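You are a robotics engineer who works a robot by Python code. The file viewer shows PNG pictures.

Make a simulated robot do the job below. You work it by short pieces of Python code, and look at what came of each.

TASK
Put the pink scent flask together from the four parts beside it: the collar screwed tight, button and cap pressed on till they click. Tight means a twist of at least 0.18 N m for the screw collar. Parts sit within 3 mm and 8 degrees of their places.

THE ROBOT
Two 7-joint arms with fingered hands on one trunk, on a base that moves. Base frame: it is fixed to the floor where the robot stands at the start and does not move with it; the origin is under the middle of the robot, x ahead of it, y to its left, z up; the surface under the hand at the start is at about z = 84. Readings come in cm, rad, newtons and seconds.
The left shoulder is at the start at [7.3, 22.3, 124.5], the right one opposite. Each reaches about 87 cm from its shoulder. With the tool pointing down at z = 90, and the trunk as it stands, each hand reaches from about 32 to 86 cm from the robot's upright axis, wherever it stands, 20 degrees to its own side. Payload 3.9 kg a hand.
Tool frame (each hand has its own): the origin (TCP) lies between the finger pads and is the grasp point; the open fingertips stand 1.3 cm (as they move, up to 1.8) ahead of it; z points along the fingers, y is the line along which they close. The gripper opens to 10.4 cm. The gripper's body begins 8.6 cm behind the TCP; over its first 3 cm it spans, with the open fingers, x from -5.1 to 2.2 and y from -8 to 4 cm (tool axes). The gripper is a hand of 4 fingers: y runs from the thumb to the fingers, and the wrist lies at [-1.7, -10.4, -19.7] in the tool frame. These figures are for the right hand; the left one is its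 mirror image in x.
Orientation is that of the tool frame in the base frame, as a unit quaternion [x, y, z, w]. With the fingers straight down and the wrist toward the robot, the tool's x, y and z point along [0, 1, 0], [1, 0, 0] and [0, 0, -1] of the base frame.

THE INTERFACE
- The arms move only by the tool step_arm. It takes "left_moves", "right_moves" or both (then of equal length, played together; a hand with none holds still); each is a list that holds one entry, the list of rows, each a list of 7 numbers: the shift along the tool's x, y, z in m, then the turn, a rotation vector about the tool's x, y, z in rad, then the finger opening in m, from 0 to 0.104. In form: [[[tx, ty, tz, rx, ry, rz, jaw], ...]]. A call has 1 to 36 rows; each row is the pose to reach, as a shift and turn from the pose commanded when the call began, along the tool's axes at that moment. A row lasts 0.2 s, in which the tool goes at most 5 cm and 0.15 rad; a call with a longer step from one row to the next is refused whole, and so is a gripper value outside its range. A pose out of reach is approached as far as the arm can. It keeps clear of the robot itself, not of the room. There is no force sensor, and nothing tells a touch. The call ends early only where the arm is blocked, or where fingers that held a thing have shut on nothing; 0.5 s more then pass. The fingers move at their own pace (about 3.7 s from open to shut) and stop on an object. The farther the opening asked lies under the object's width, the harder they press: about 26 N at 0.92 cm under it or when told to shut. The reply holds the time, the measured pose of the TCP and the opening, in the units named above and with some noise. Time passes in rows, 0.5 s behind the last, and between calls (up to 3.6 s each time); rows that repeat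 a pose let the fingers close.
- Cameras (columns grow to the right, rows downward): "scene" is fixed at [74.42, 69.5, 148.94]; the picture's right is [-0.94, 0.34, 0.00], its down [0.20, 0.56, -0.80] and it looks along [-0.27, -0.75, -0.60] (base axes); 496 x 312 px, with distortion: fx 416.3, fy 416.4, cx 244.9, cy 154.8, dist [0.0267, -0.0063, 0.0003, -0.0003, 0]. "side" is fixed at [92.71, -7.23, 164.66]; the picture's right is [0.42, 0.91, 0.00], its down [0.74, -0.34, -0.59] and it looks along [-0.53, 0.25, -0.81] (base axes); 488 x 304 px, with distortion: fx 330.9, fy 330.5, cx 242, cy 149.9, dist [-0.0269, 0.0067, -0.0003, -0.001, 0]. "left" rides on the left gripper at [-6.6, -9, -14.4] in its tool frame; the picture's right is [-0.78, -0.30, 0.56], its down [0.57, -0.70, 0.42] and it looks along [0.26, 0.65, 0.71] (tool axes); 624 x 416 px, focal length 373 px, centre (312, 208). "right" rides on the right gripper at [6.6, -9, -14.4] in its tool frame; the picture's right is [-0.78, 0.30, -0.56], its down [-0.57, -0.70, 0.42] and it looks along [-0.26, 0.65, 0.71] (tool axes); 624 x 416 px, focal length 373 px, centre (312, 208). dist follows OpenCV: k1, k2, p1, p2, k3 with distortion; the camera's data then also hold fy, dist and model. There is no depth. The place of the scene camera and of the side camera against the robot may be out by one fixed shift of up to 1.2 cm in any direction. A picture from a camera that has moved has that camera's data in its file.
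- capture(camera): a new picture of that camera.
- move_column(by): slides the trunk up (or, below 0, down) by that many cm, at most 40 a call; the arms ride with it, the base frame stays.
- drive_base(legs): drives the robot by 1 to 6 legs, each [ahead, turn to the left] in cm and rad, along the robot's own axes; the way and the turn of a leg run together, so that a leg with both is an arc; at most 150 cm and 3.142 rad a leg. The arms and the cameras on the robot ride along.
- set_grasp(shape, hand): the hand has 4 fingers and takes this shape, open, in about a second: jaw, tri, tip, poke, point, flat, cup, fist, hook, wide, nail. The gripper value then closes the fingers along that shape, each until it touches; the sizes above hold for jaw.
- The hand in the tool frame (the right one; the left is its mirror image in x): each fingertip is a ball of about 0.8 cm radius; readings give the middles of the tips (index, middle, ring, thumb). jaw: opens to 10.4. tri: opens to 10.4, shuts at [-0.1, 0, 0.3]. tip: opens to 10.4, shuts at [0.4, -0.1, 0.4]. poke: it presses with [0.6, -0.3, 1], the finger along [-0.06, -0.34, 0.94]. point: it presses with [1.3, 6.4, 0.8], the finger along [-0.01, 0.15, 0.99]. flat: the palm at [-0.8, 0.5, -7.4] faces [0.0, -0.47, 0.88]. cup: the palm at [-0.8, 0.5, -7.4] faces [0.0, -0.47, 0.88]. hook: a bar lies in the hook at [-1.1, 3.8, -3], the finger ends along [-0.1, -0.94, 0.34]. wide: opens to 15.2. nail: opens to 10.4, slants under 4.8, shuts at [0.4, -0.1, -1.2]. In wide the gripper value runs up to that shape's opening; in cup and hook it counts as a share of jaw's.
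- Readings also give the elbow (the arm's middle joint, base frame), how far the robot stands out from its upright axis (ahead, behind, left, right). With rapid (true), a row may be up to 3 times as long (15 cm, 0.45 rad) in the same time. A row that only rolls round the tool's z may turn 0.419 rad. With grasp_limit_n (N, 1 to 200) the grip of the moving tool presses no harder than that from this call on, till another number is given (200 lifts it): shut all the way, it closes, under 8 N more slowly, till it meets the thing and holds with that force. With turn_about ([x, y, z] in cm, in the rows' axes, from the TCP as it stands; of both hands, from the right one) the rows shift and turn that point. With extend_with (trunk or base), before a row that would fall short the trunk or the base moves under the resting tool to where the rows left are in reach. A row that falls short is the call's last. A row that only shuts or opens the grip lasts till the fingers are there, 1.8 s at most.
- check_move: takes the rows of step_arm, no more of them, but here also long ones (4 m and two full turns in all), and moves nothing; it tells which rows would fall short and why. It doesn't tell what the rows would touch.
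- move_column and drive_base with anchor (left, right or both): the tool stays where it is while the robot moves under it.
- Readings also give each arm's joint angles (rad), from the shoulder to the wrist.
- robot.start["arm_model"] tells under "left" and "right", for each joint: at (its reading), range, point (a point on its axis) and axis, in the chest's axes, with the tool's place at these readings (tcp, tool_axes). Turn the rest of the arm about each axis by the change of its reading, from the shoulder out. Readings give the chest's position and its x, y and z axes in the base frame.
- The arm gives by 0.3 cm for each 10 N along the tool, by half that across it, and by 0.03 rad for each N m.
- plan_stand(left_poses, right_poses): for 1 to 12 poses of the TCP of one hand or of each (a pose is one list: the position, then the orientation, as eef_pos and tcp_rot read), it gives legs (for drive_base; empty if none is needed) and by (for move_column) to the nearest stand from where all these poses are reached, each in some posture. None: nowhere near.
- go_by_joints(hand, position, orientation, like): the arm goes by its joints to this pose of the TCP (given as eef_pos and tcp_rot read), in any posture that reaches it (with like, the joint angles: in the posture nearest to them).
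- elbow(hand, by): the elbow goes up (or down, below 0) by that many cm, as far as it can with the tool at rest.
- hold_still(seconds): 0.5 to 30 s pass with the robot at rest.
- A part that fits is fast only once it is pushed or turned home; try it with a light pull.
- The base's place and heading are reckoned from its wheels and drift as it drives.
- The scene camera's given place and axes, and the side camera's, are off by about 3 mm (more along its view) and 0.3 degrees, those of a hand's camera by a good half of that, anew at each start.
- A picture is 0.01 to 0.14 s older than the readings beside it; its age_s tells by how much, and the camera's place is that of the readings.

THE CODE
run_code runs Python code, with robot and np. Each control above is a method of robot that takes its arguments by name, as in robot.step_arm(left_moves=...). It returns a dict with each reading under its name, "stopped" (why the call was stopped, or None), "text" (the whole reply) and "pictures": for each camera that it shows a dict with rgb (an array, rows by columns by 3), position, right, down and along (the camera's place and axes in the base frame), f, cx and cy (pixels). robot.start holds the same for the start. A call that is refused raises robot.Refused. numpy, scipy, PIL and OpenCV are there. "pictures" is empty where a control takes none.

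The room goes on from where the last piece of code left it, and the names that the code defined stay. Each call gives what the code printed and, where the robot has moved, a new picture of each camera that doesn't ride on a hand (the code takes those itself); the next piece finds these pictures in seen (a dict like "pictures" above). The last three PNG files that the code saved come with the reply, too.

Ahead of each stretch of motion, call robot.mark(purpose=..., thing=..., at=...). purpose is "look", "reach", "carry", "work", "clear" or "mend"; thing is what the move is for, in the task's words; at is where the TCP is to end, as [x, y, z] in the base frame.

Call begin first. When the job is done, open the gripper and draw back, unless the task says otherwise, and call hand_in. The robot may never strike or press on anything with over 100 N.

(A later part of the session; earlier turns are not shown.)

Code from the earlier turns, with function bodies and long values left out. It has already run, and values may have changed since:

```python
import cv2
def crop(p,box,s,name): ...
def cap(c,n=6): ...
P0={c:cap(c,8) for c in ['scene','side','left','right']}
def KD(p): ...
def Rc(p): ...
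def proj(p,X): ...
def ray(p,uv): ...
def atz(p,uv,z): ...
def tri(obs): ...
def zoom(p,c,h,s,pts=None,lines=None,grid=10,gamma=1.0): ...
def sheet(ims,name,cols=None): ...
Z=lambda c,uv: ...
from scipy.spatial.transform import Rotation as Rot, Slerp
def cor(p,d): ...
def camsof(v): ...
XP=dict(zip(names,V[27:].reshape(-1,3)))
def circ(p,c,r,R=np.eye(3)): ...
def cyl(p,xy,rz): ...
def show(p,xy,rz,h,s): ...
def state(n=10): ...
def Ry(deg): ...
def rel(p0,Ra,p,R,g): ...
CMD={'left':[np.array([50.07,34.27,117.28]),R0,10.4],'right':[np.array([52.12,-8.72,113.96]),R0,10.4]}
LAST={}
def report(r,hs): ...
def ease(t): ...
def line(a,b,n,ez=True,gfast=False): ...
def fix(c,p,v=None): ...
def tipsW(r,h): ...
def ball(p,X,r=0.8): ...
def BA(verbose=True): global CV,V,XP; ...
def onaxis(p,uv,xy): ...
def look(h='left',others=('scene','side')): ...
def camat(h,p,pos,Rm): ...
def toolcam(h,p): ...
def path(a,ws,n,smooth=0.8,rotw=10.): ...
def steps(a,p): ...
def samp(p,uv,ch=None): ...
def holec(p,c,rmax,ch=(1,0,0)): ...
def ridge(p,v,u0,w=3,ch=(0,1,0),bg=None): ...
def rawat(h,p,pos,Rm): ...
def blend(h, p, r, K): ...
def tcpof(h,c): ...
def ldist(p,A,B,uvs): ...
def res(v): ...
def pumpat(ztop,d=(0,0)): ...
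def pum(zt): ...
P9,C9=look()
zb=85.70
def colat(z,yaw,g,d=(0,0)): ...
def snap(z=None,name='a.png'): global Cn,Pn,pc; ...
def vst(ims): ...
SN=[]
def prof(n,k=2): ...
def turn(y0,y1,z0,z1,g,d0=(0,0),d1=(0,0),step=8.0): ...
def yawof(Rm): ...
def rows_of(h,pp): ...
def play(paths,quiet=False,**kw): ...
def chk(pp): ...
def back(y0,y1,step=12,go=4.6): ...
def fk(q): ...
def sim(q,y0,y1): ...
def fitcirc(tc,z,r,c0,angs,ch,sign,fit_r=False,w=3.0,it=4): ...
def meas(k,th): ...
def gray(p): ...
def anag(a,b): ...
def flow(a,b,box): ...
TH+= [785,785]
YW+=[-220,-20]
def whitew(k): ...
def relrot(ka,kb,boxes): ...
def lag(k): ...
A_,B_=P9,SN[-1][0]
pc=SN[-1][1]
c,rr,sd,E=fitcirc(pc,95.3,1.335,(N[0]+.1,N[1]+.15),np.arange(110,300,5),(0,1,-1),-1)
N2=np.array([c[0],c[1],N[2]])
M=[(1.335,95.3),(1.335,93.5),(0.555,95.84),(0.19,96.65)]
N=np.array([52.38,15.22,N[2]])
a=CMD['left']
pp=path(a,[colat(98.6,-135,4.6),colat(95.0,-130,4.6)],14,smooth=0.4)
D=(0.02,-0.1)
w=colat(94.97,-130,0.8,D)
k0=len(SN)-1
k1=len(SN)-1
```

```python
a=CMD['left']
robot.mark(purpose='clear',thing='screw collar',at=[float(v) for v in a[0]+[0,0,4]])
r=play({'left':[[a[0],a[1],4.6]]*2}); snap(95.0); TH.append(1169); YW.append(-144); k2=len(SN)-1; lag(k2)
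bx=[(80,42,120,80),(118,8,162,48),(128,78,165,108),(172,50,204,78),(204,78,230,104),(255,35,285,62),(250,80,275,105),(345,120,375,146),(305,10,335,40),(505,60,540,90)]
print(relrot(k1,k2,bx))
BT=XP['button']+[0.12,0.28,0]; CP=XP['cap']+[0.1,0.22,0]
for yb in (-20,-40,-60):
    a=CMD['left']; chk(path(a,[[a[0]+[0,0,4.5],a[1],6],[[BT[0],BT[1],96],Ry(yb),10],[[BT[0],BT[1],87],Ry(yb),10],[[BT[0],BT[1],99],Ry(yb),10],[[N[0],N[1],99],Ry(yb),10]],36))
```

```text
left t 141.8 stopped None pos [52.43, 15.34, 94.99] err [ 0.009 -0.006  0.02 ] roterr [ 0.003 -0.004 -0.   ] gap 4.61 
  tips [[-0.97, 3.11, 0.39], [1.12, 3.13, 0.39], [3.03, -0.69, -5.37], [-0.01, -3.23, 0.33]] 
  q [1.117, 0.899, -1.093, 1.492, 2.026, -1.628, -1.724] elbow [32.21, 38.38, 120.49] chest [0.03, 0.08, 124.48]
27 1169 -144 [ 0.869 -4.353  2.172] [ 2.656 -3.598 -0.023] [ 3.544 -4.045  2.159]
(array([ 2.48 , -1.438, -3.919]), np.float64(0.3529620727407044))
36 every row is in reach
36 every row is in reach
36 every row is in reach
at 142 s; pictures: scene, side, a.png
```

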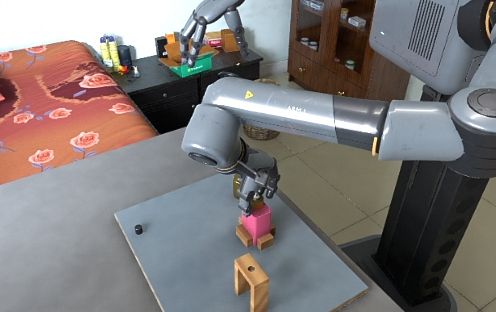

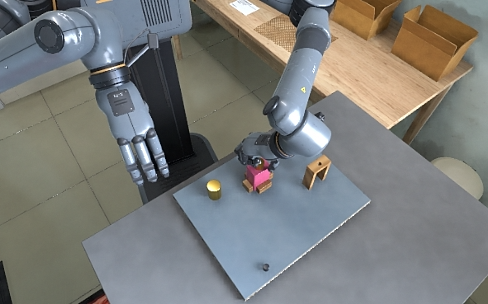

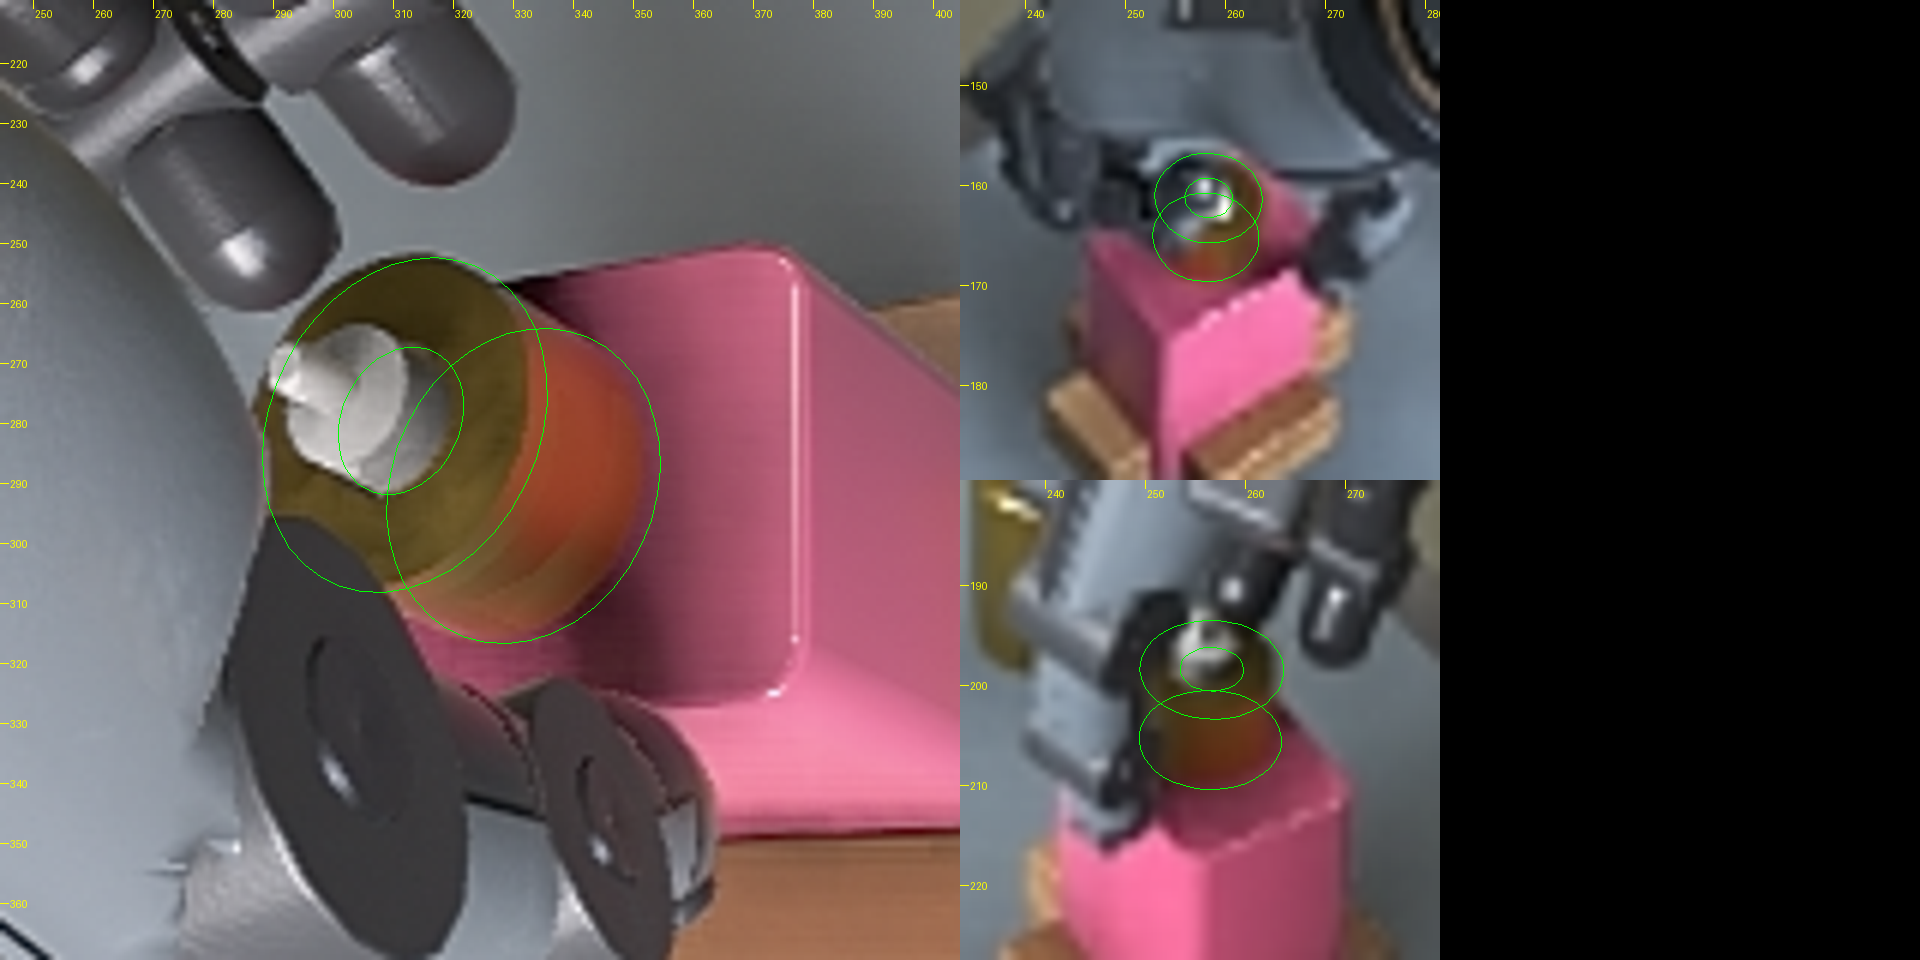

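```python
meas(k2,1155)
a=CMD['left']; cT=np.array([0.26,0.2,0])
ctr=a[0]+a[1].apply([0.19,0.2,0]); D=tuple(ctr[:2]-N[:2]); print(D)
robot.mark(purpose='work',thing='screw collar',at=[float(v) for v in colat(94.97,-158,0.5,D)[0]])
w=colat(94.97,-144,0.5,D)
r=play({'left':[w]*6+turn(-144,-158,94.97,94.97,0.5,D,D,step=3.5)},grasp_limit_n=27); snap(95.0); TH.append(1183); YW.append(-158); k3=len(SN)-1
lag(k3); meas(k3,1155)
sheet([zoom(anag(SN[k1][1],SN[k3][1]),(310,280),80,6,grid=10,gamma=.7),zoom(anag(SN[21][1],SN[k3][1]),(310,280),80,6,grid=10,gamma=.7)],'b.png')
```

```text
27 1155 -144 [0.186 0.23 ] h 0.554 lat -0.006 0.29 0.26
(np.float64(-0.008695144672898891), np.float64(-0.14556960250212114))
left t 145.4 stopped None pos [52.43, 15.44, 94.95] err [-0.029  0.05  -0.02 ] roterr [0.003 0.001 0.007] gap 1.79 
  tips [[-0.83, 1.6, 0.32], [1.06, 1.67, 0.49], [3.03, -0.44, -6.51], [-0.23, -1.72, 0.18]] 
  q [1.168, 0.836, -1.138, 1.433, 2.007, -1.747, -1.911] elbow [33.64, 36.58, 120.55] chest [0.02, 0.1, 124.47]
28 1183 -158 [0.715 0.632 9.282] [2.777 0.54  7.49 ] [ 2.769 -1.217  7.074]
28 1155 -158 [0.394 0.275] h 0.485 lat -0.001 0.5 0.88
at 145 s; pictures: scene, side, a.png, b.png
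```

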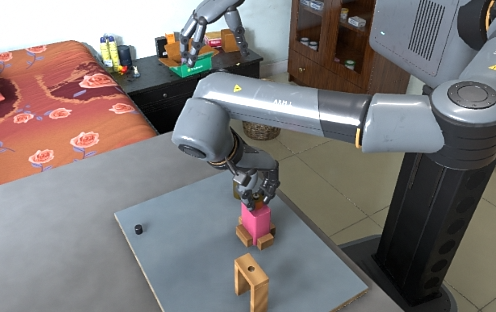

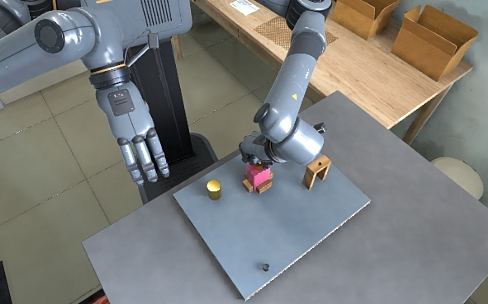

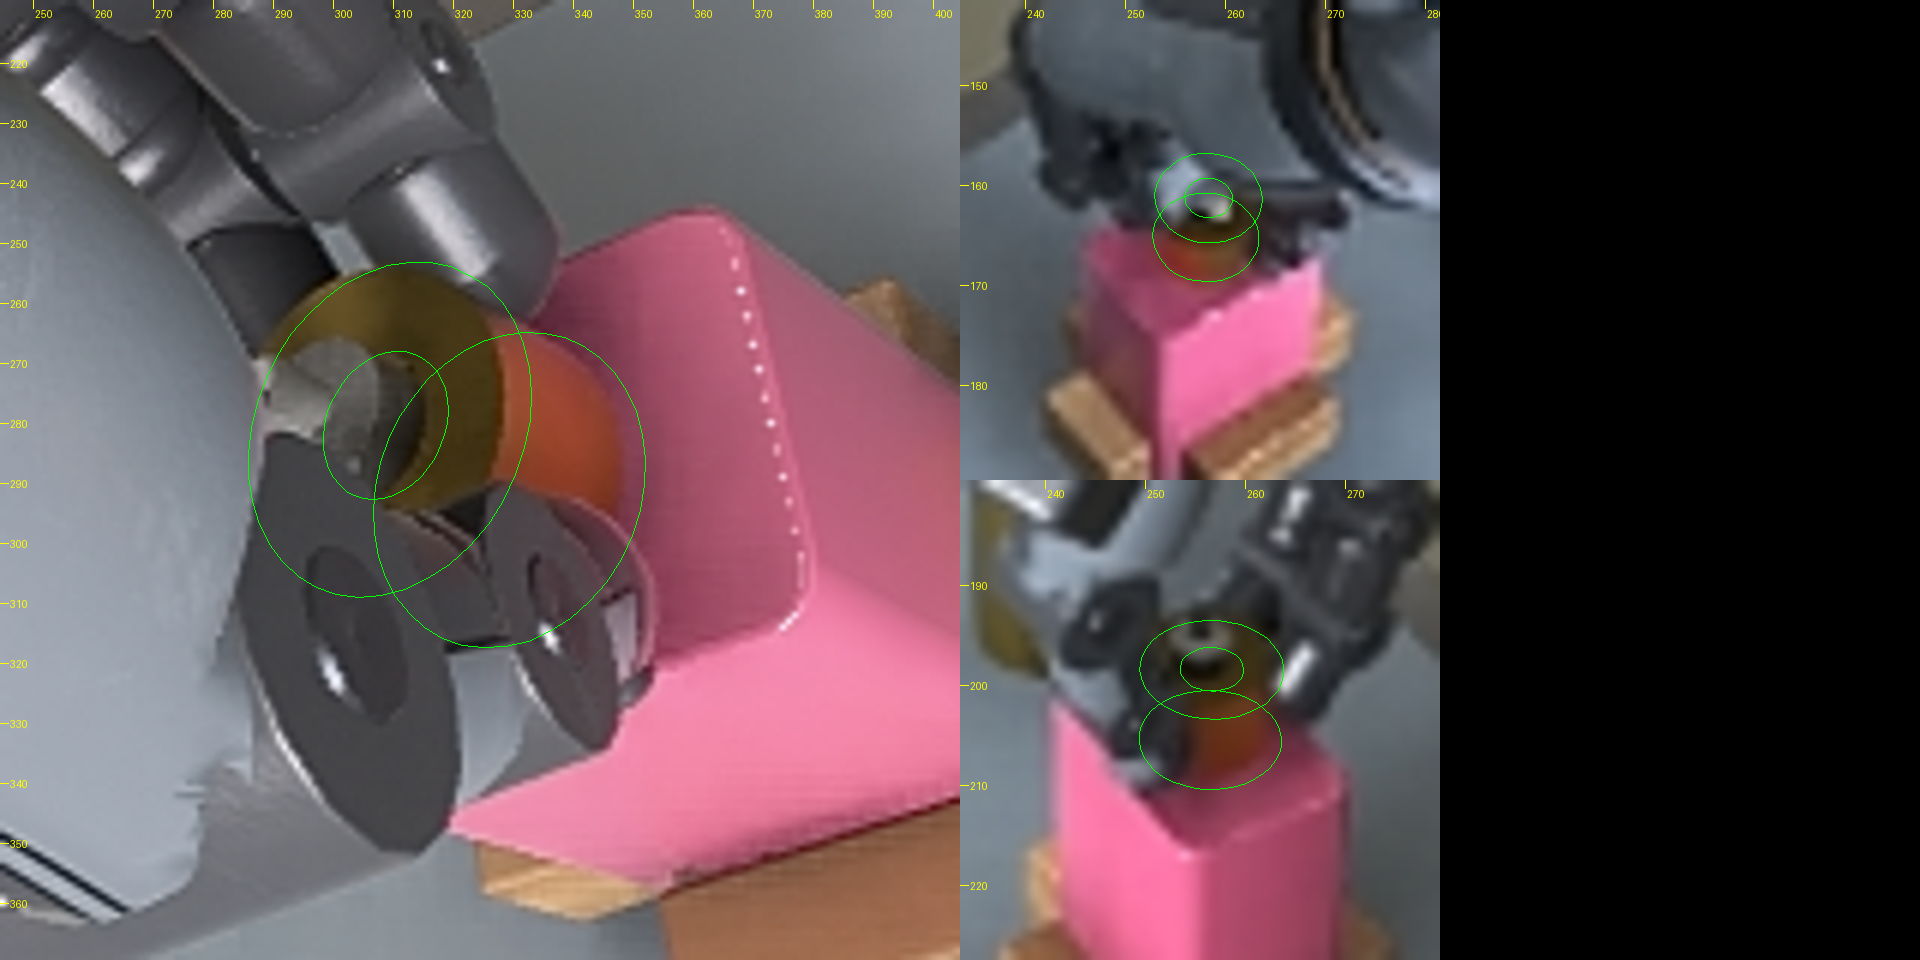

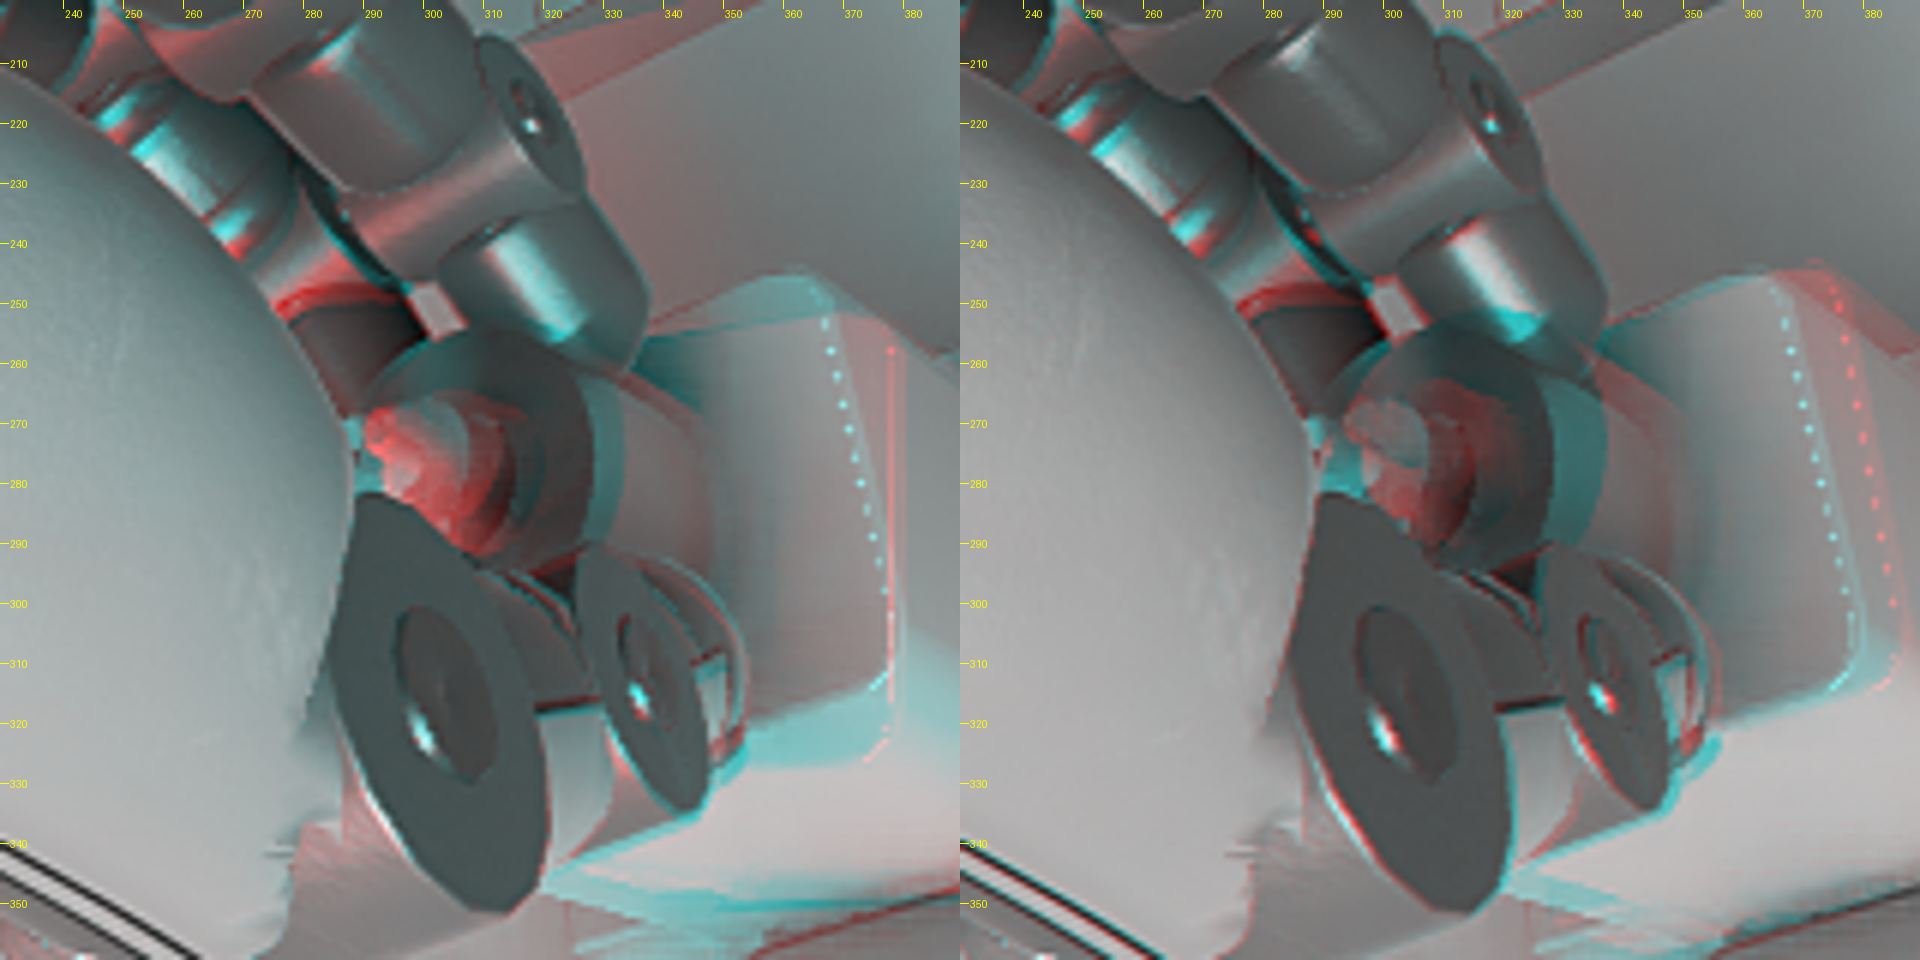

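```python
a=CMD['left']
robot.mark(purpose='clear',thing='screw collar',at=[float(v) for v in a[0]+[0,0,4]])
r=play({'left':[[a[0],a[1],4.6]]*2}); snap(95.0); TH.append(1183); YW.append(-158); k4=len(SN)-1; lag(k4); meas(k4,1155)
g=gray(SN[k4][1]).astype(np.uint8); m=np.zeros_like(g); m[12:108,12:480]=1
pts=cv2.goodFeaturesToTrack(g,25,0.02,22,mask=m).reshape(-1,2).astype(int)
bx=[(x-12,y-12,x+12,y+12) for x,y in pts]
print(relrot(k3,k4,bx))
g=gray(SN[14][1]).astype(np.uint8); m=np.zeros_like(g); m[12:108,50:330]=1; m[370:402,100:215]=1
p2=cv2.goodFeaturesToTrack(g,25,0.005,22,mask=m).reshape(-1,2).astype(int); print('loose case',relrot(13,14,[(x-12,y-12,x+12,y+12) for x,y in p2]))
zoom(anag(SN[k3][1],SN[k4][1]),(312,208),(312,208),2,grid=50,pts=pts).save('c.png')
```

```text
left t 147.1 stopped None pos [52.44, 15.43, 94.95] err [-0.019  0.04  -0.02 ] roterr [0.003 0.001 0.003] gap 4.58 
  tips [[-1.03, 3.09, 0.39], [1.16, 3.09, 0.34], [3.0, -0.67, -5.38], [0.03, -3.2, 0.3]] 
  q [1.168, 0.836, -1.138, 1.433, 2.005, -1.749, -1.913] elbow [33.64, 36.58, 120.55] chest [0.03, 0.07, 124.47]
29 1183 -158 [2.634 0.3   3.368] [2.776 0.54  3.054] [ 4.181 -1.918  4.227]
29 1155 -158 [0.236 0.223] h 0.561 lat 0.013 0.18 0.22
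(array([-0.017, -1.35 , -5.028]), np.float64(2.4001487193829014))
loose case (array([-0.086, -1.001, -0.83 ]), np.float64(0.7750431672873485))
at 147 s; pictures: scene, side, a.png, c.png
```

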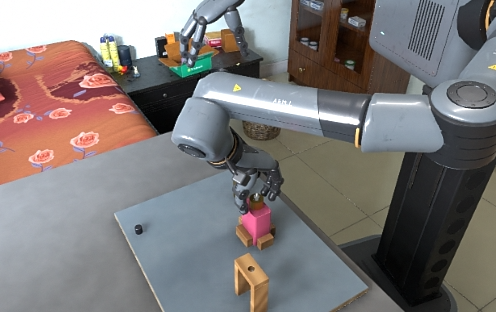

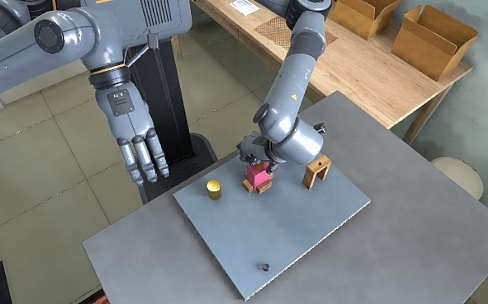

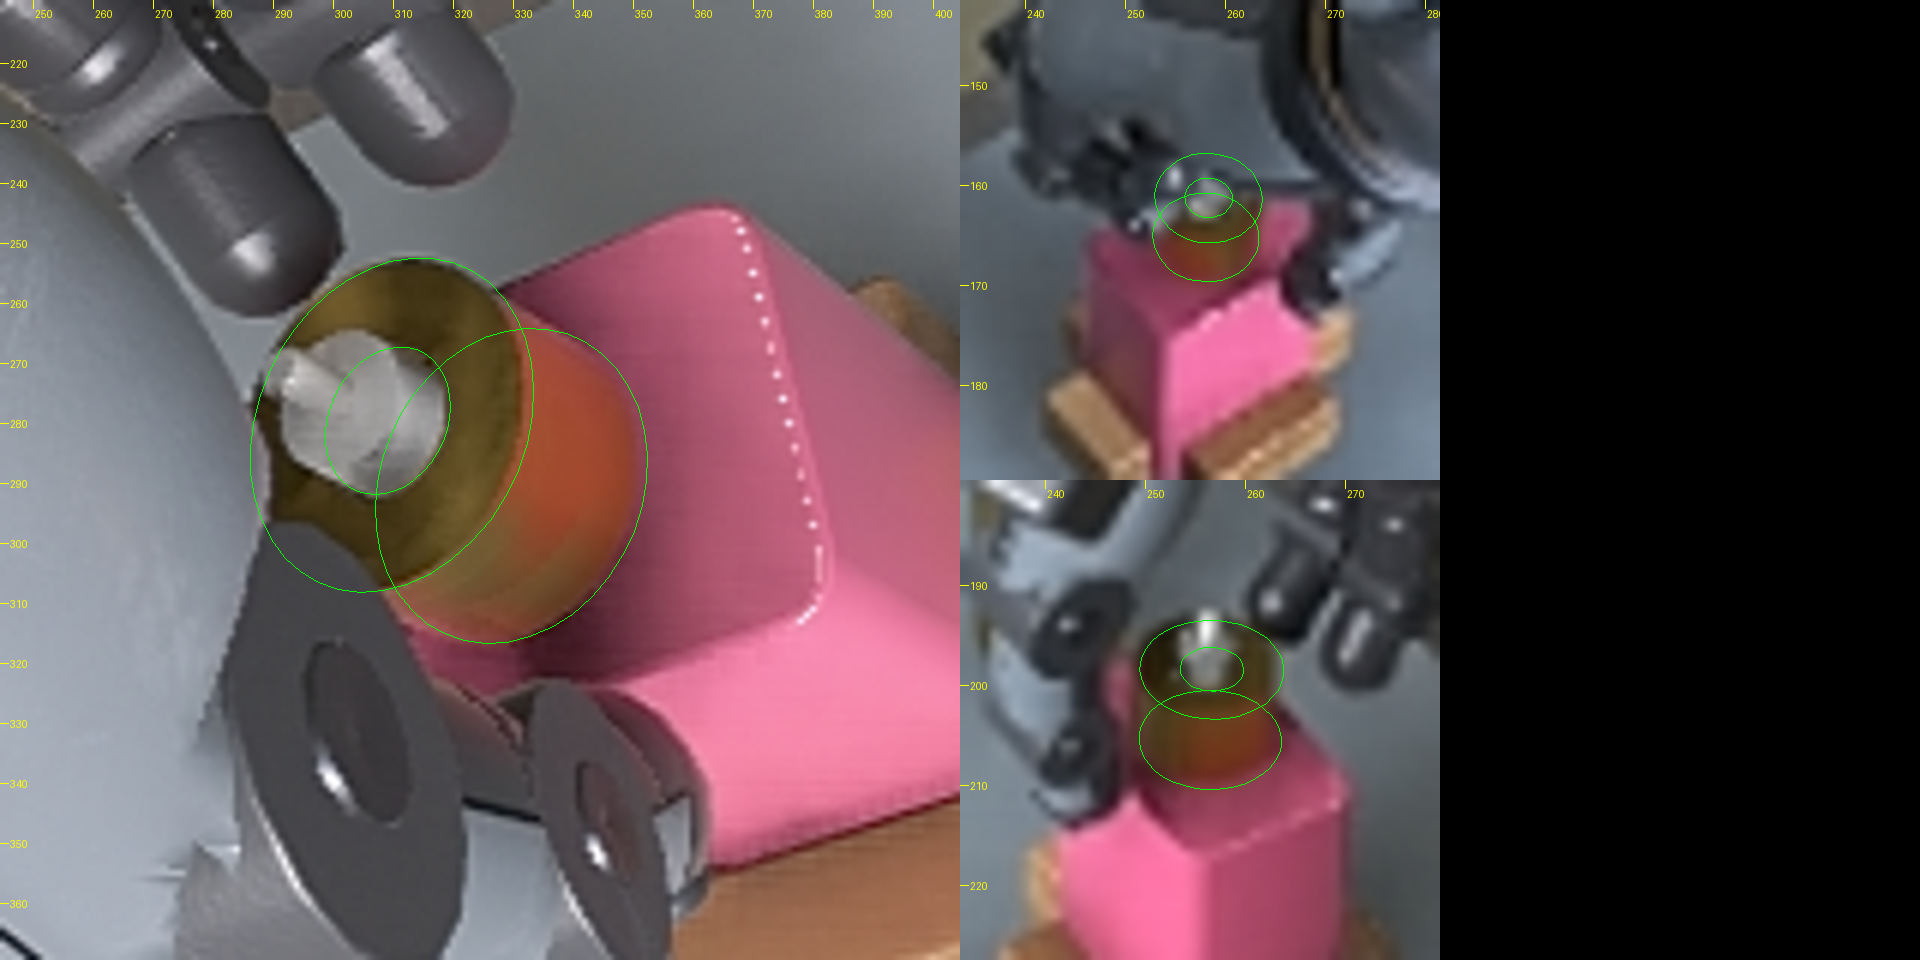

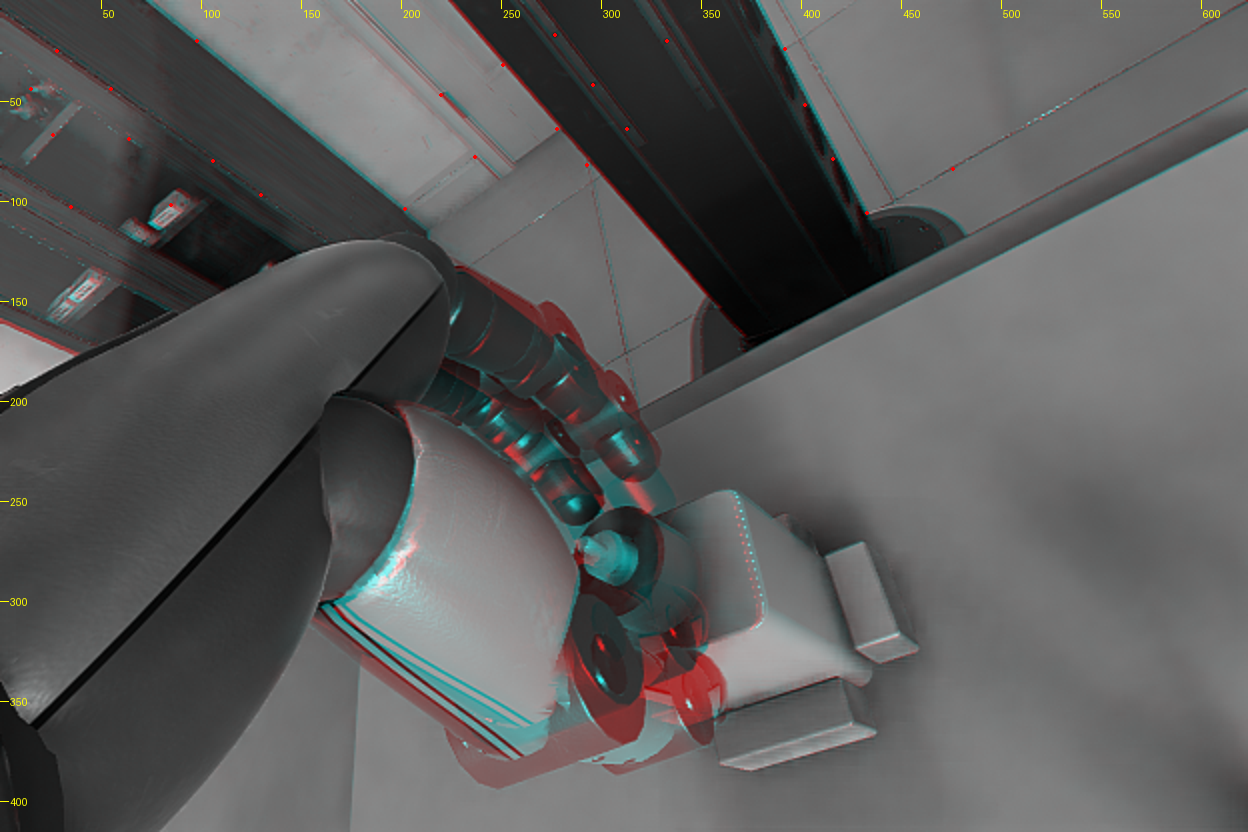

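```python
YB=-60
a=CMD['left']; bT=np.array([0.17,0.15,0])
gB=np.array([BT[0],BT[1],86.98])-Ry(YB).apply(bT)
robot.mark(purpose='reach',thing='button',at=[float(v) for v in gB])
pp=path(a,[[a[0]+[0,0,4.6],a[1],4.6],[a[0]+[6,-2,5],Ry(-135),4.2],[gB+[0,0,7],Ry(YB),3.0],[gB+[0,0,3.6],Ry(YB),3.0]],28,smooth=0.7)
print(steps(a,pp))
if chk(pp):
    r=play({'left':pp})
    P12,C12=look(others=('scene','side','right')); R12=dict(r); K12=list(CMD['left'])
    pc=fix('left',blend('left',P12['left'],r,K12)); but=[(0.7,BT[2]),(0.7,zb)]
    sheet([zoom(pc,(335,290),60,8,lines=cyl(pc,BT,but),gamma=.7),vst([zoom(C12['side'],(258,163),10,24,lines=cyl(C12['side'],N,M)),zoom(C12['scene'],(256,200),10,24,lines=cyl(C12['scene'],N,M))])],'a.png')
```

```text
(np.float64(1.7344304760791946), 0.1254760876855413)
28 every row is in reach
left t 153.0 stopped None pos [74.26, 6.72, 90.48] err [ 0.071 -0.03  -0.1  ] roterr [-0.001  0.004  0.002] gap 3.05 
  tips [[-0.94, 2.31, 0.37], [1.14, 2.31, 0.39], [3.0, -0.67, -5.38], [-0.01, -2.41, 0.25]] 
  q [1.281, 0.393, -1.185, 0.635, 1.822, -0.89, -0.766] elbow [37.15, 23.46, 119.03] chest [0.05, 0.03, 124.53]
at 153 s; pictures: scene, side, a.png
```

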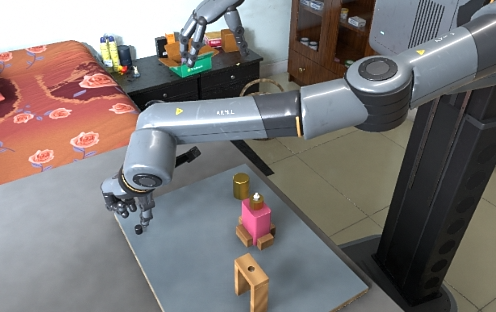

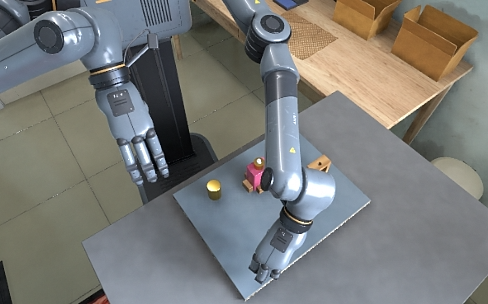

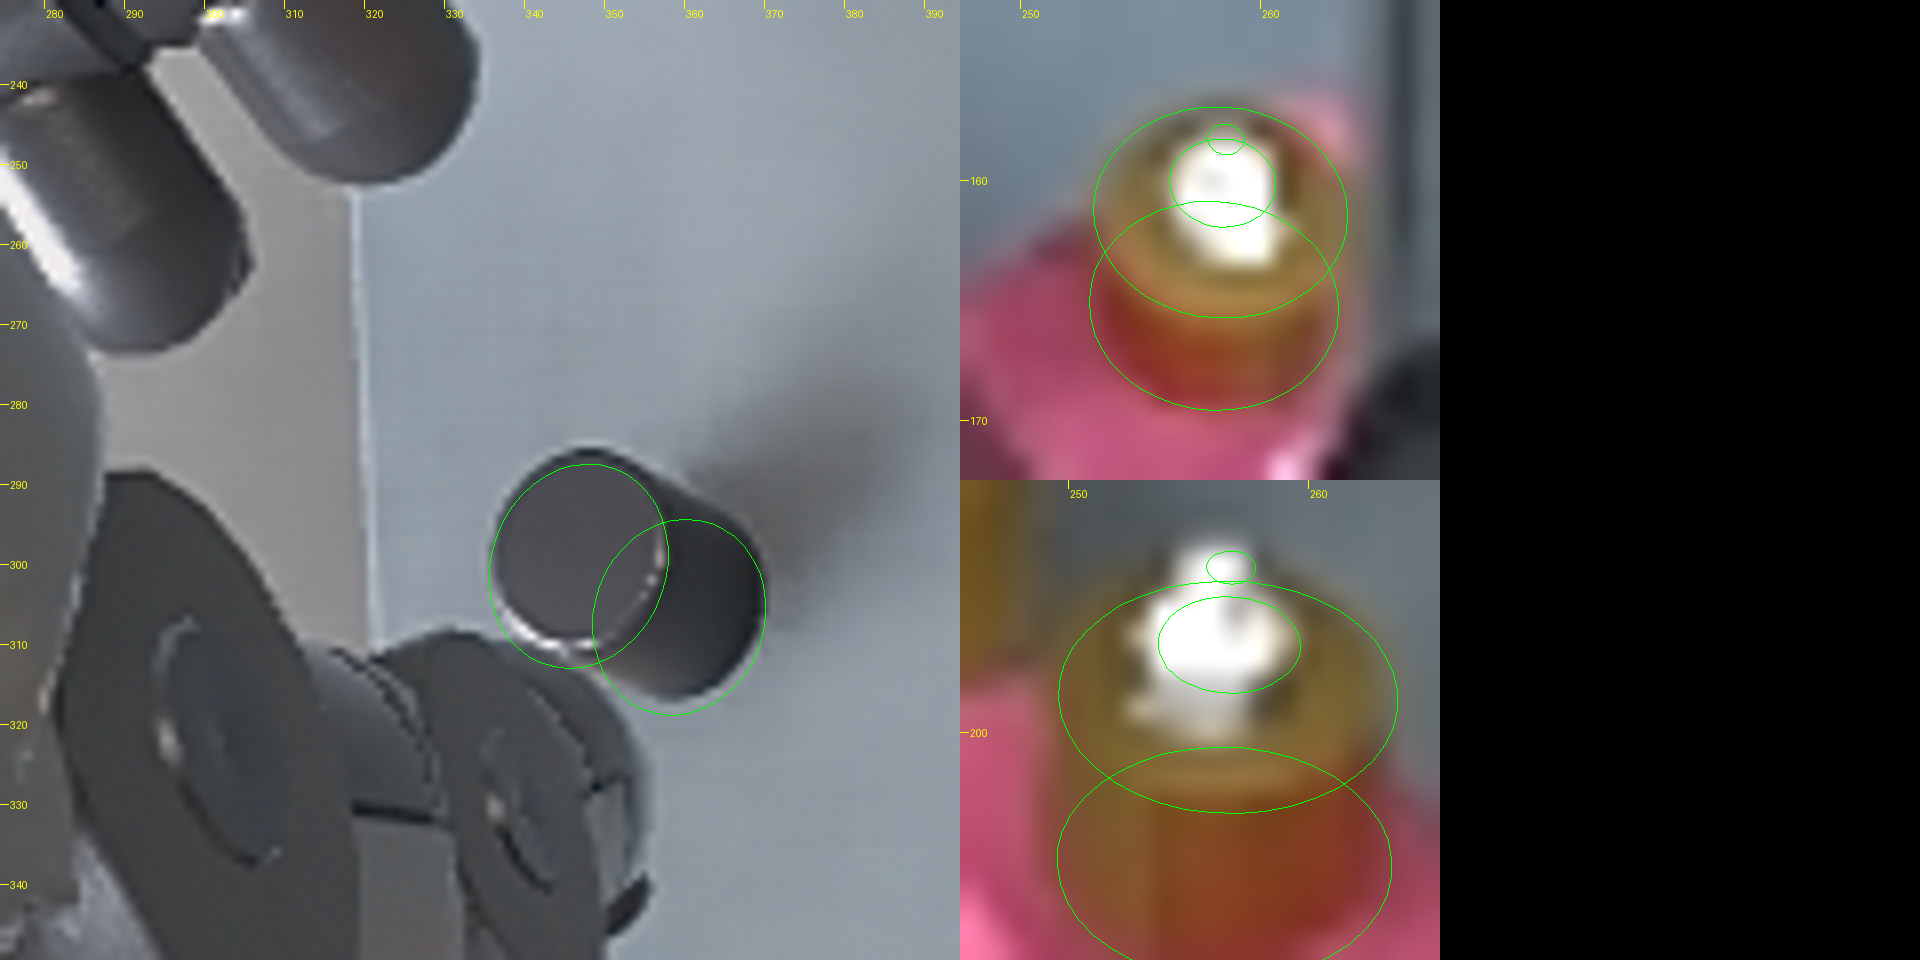

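```python
tc=toolcam('left',P12['left']); zt=tcpof('left',pc)[0][2]; print(zt)
c,rr,sd,E=fitcirc(tc,zt-BT[2],0.69,(0.1,0.25),np.arange(20,150,6),(1,1,1),1); print(c,sd)
c2,rr,sd,E=fitcirc(tc,zt-zb,0.69,(0.1,0.25),np.arange(160,320,6),(1,1,1),1); print(c2,sd)
cb=(c+c2)/2
a=CMD['left']; gB=a[0]+a[1].apply([cb[0]-bT[0],cb[1]-bT[1],0]); gB[2]=87.03
robot.mark(purpose='reach',thing='button',at=[float(v) for v in gB])
pp=line(a,[gB,a[1],2.2],7)+[[gB,a[1],0.]]*5
r=play({'left':pp},grasp_limit_n=7)
P13,C13=look(); R13=dict(r); K13=list(CMD['left'])
tc=toolcam('left',P13['left']); zt=87.0
def butm(c,z0): return [circ(tc,[c[0],c[1],z0],0.69),circ(tc,[c[0],c[1],z0+1.49],0.69)]
sheet([zoom(tc,(320,282),48,10,lines=butm(bT,zt-BT[2]),gamma=.6),zoom(C13['scene'],(138,226),20,24,gamma=.7)],'a.png')
```

```text
90.52000000000001
[0.112 0.179] 0.10274856812926889
[0.119 0.157] 0.16416157874559473
left t 155.7 stopped None pos [73.93, 6.8, 86.95] err [-0.22   0.093 -0.08 ] roterr [-0.001  0.004  0.002] gap 0.65 
  tips [[-0.7, 0.77, 0.38], [1.05, 1.34, 0.36], [3.01, -0.67, -5.48], [0.01, -1.17, 0.32]] 
  q [1.22, 0.236, -0.881, 0.419, 1.574, -0.942, -0.899] elbow [36.67, 20.31, 116.32] chest [-0.06, -0.1, 124.4]
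at 156 s; pictures: scene, side, a.png
```

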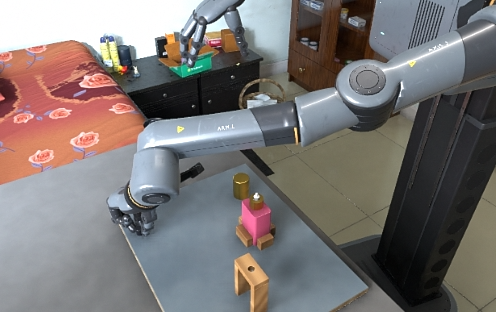

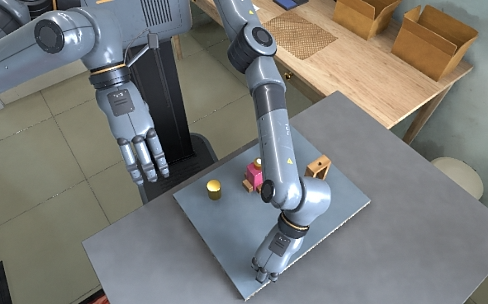

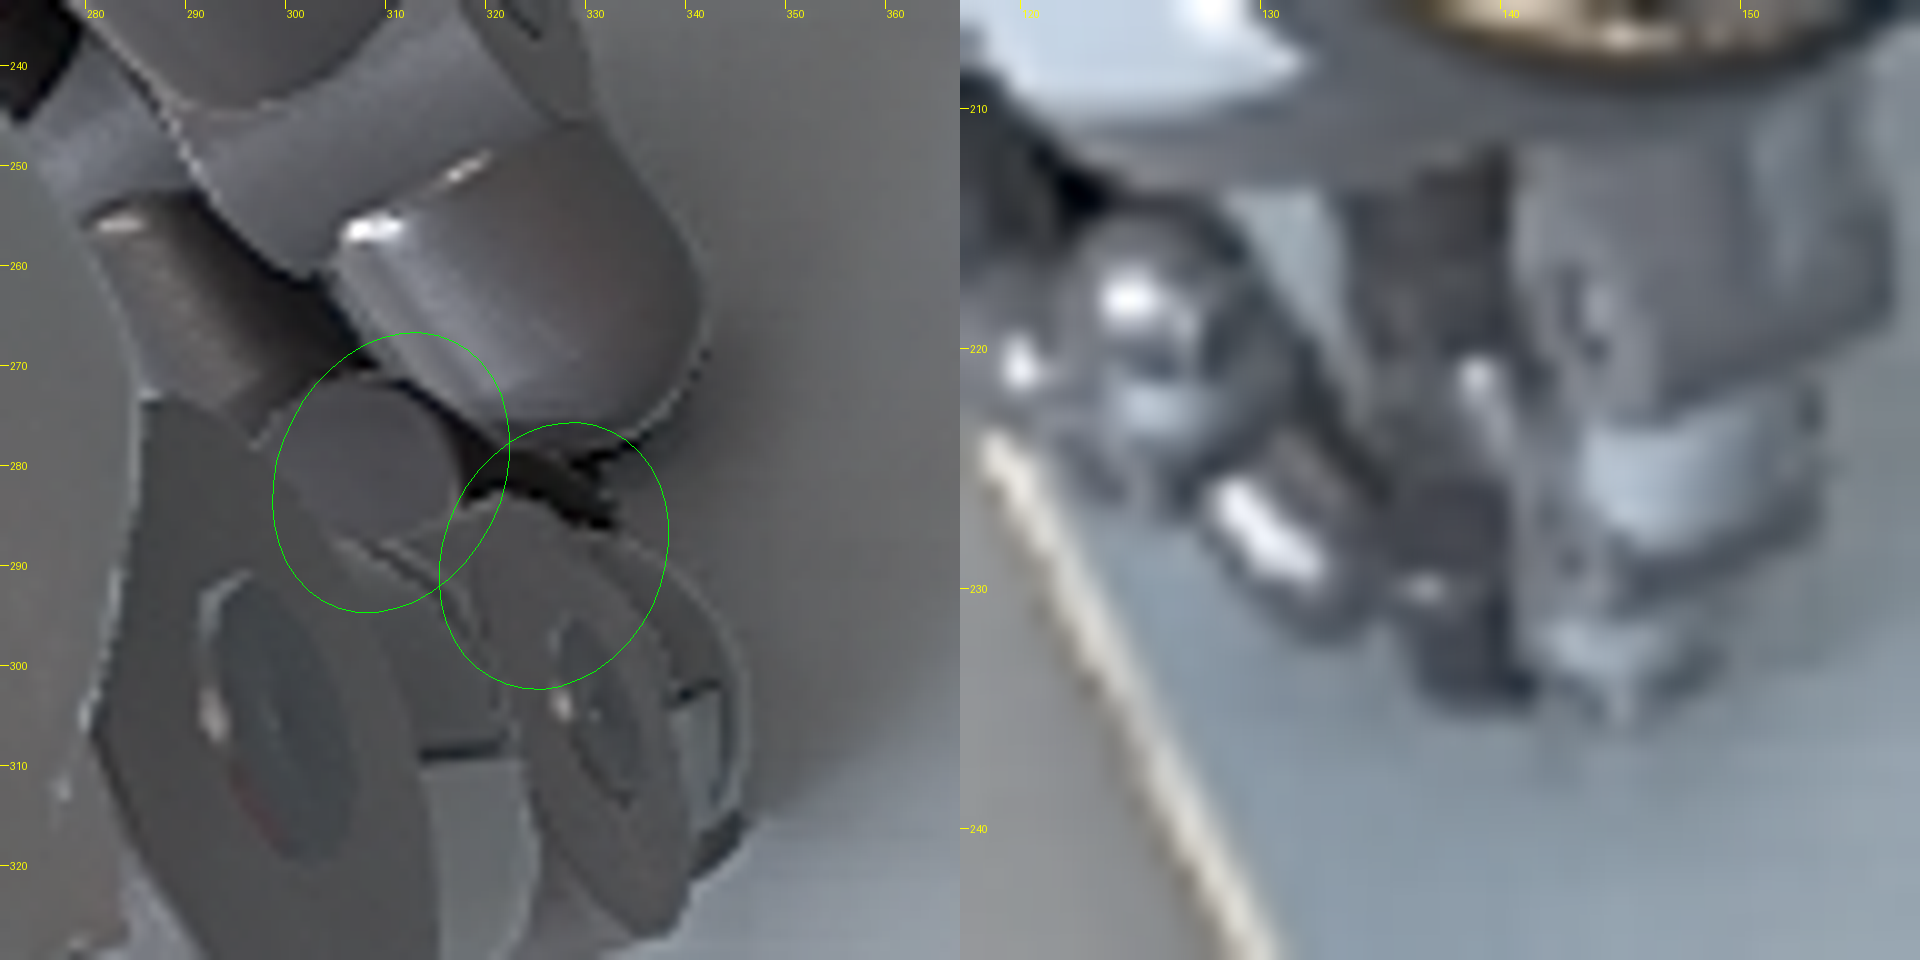

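```python
robot.mark(purpose='carry',thing='button',at=[float(N[0])-0.4,float(N[1])-0.1,97.3])
a=CMD['left']
r=play({'left':line(a,[a[0]+[-0.2,0.1,2.0],a[1],0.],5)})
P14,C14=look(); R14=dict(r); K14=list(CMD['left'])
tc=toolcam('left',P14['left']); bH=np.array([0.43,0.1,0])
sheet([zoom(tc,(320,282),40,10,lines=butm(bH,-0.22),gamma=.6),zoom(anag(P13['left'],P14['left']),(320,282),40,10,gamma=.6)],'a.png')
zoom(C14['scene'],(138,222),20,24,gamma=.7).save('b.png')
```

```text
left t 157.0 stopped None pos [73.78, 6.8, 88.82] err [-0.17  -0.007 -0.21 ] roterr [0.001 0.002 0.005] gap 0.59 
  tips [[-0.69, 0.66, 0.29], [1.05, 1.34, 0.36], [2.97, -0.57, -6.13], [0.0, -1.06, 0.31]] 
  q [1.159, 0.358, -0.908, 0.684, 1.515, -0.955, -0.737] elbow [36.11, 24.33, 115.88] chest [-0.06, -0.12, 124.4]
at 157 s; pictures: scene, side, a.png, b.png
```

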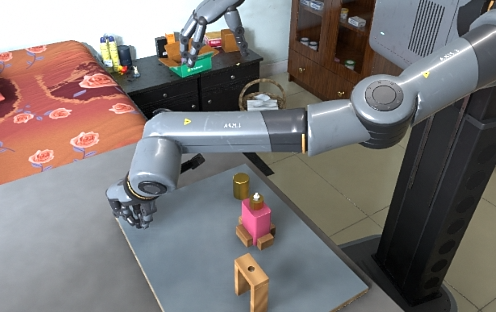

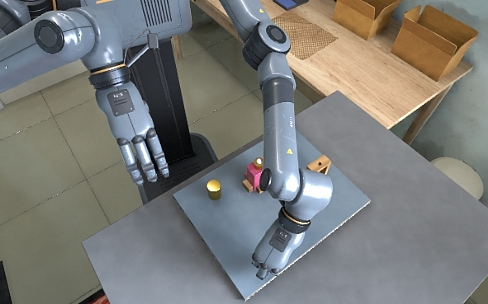

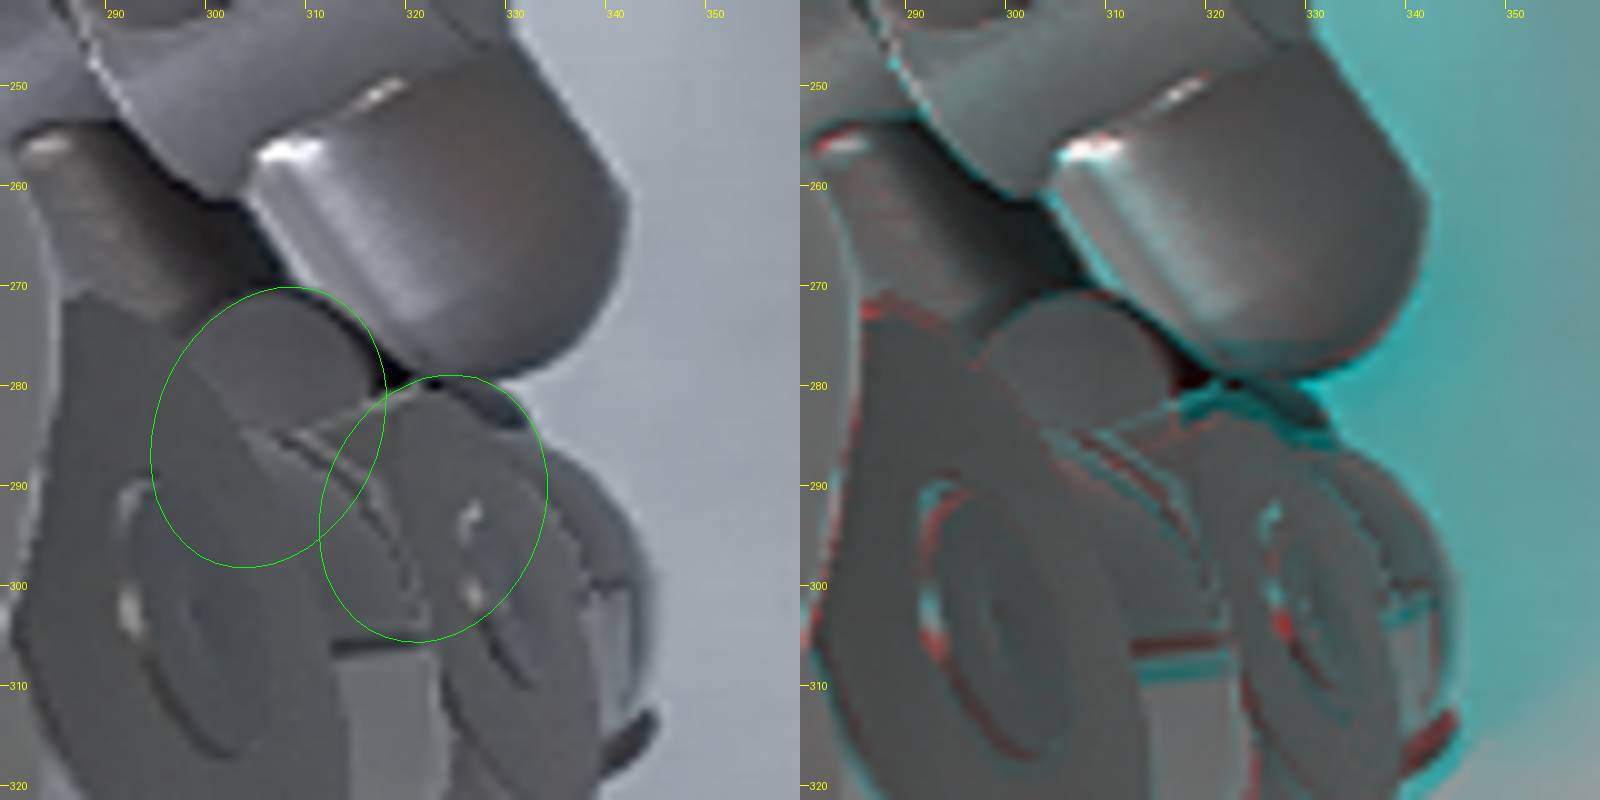

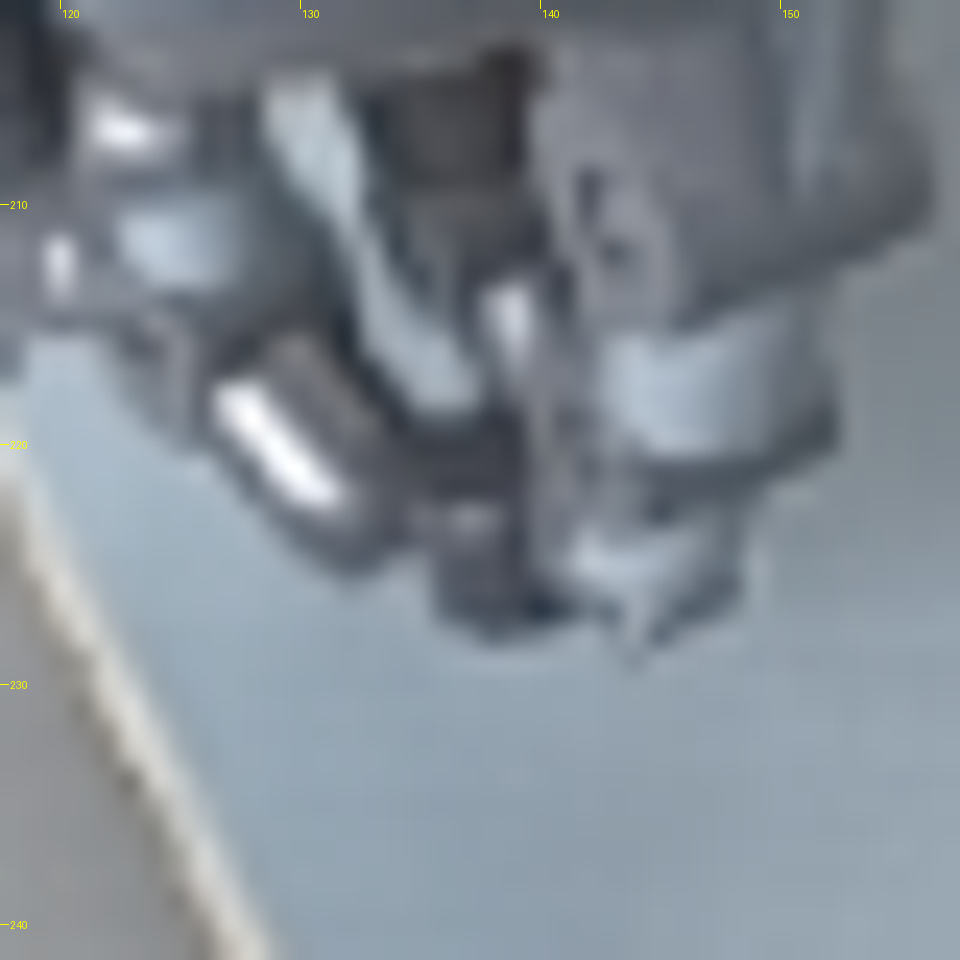

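```python
bH=np.array([0.45,0.13,0]); ST=np.array([N[0]-0.03,N[1]-0.03,96.65])
def butat(z,g=0.,d=(0,0),Rm=None):
    Rm=Ry(YB) if Rm is None else Rm
    return [np.array([ST[0]+d[0],ST[1]+d[1],z])-Rm.apply(bH),Rm,g]
a=CMD['left']
pp=path(a,[[a[0]+[-2,1,4],a[1],0.],[np.array([61,12,101.0]),a[1],0.],butat(101.0),butat(100.2)],17,smooth=1.0)
print(steps(a,pp))
if chk(pp):
    r=play({'left':pp})
    P15,C15=look(others=('scene','side','right')); R15=dict(r); K15=list(CMD['left'])
    tc=toolcam('left',P15['left']); pc=fix('left',blend('left',P15['left'],r,K15))
    Mb=M+[(0.69,100.42),(0.69,98.93)]
    sheet([zoom(tc,(332,288),48,10,lines=butm(bH,-0.22)+cyl(pc,ST,M),gamma=.7),zoom(C15['scene'],(256,188),20,24,lines=cyl(C15['scene'],ST,Mb),gamma=.7)],'a.png')
    sheet([zoom(C15['side'],(258,155),16,24,lines=cyl(C15['side'],ST,Mb),gamma=.7),zoom(C15['scene'],(256,186),16,24,gamma=.7)],'b.png')
```

```text
(np.float64(2.5708779871133287), 0.0)
17 every row is in reach
left t 160.9 stopped None pos [51.7, 15.09, 100.03] err [-0.195  0.012 -0.17 ] roterr [0.001 0.002 0.005] gap 0.6 
  tips [[-0.71, 0.78, 0.42], [1.12, 1.25, 0.45], [3.05, -0.5, -6.23], [-0.04, -1.09, 0.25]] 
  q [0.674, 1.286, -0.735, 2.173, 1.445, -0.953, -0.098] elbow [21.21, 47.8, 119.86] chest [0.04, -0.0, 124.49]
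at 161 s; pictures: scene, side, a.png, b.png
```

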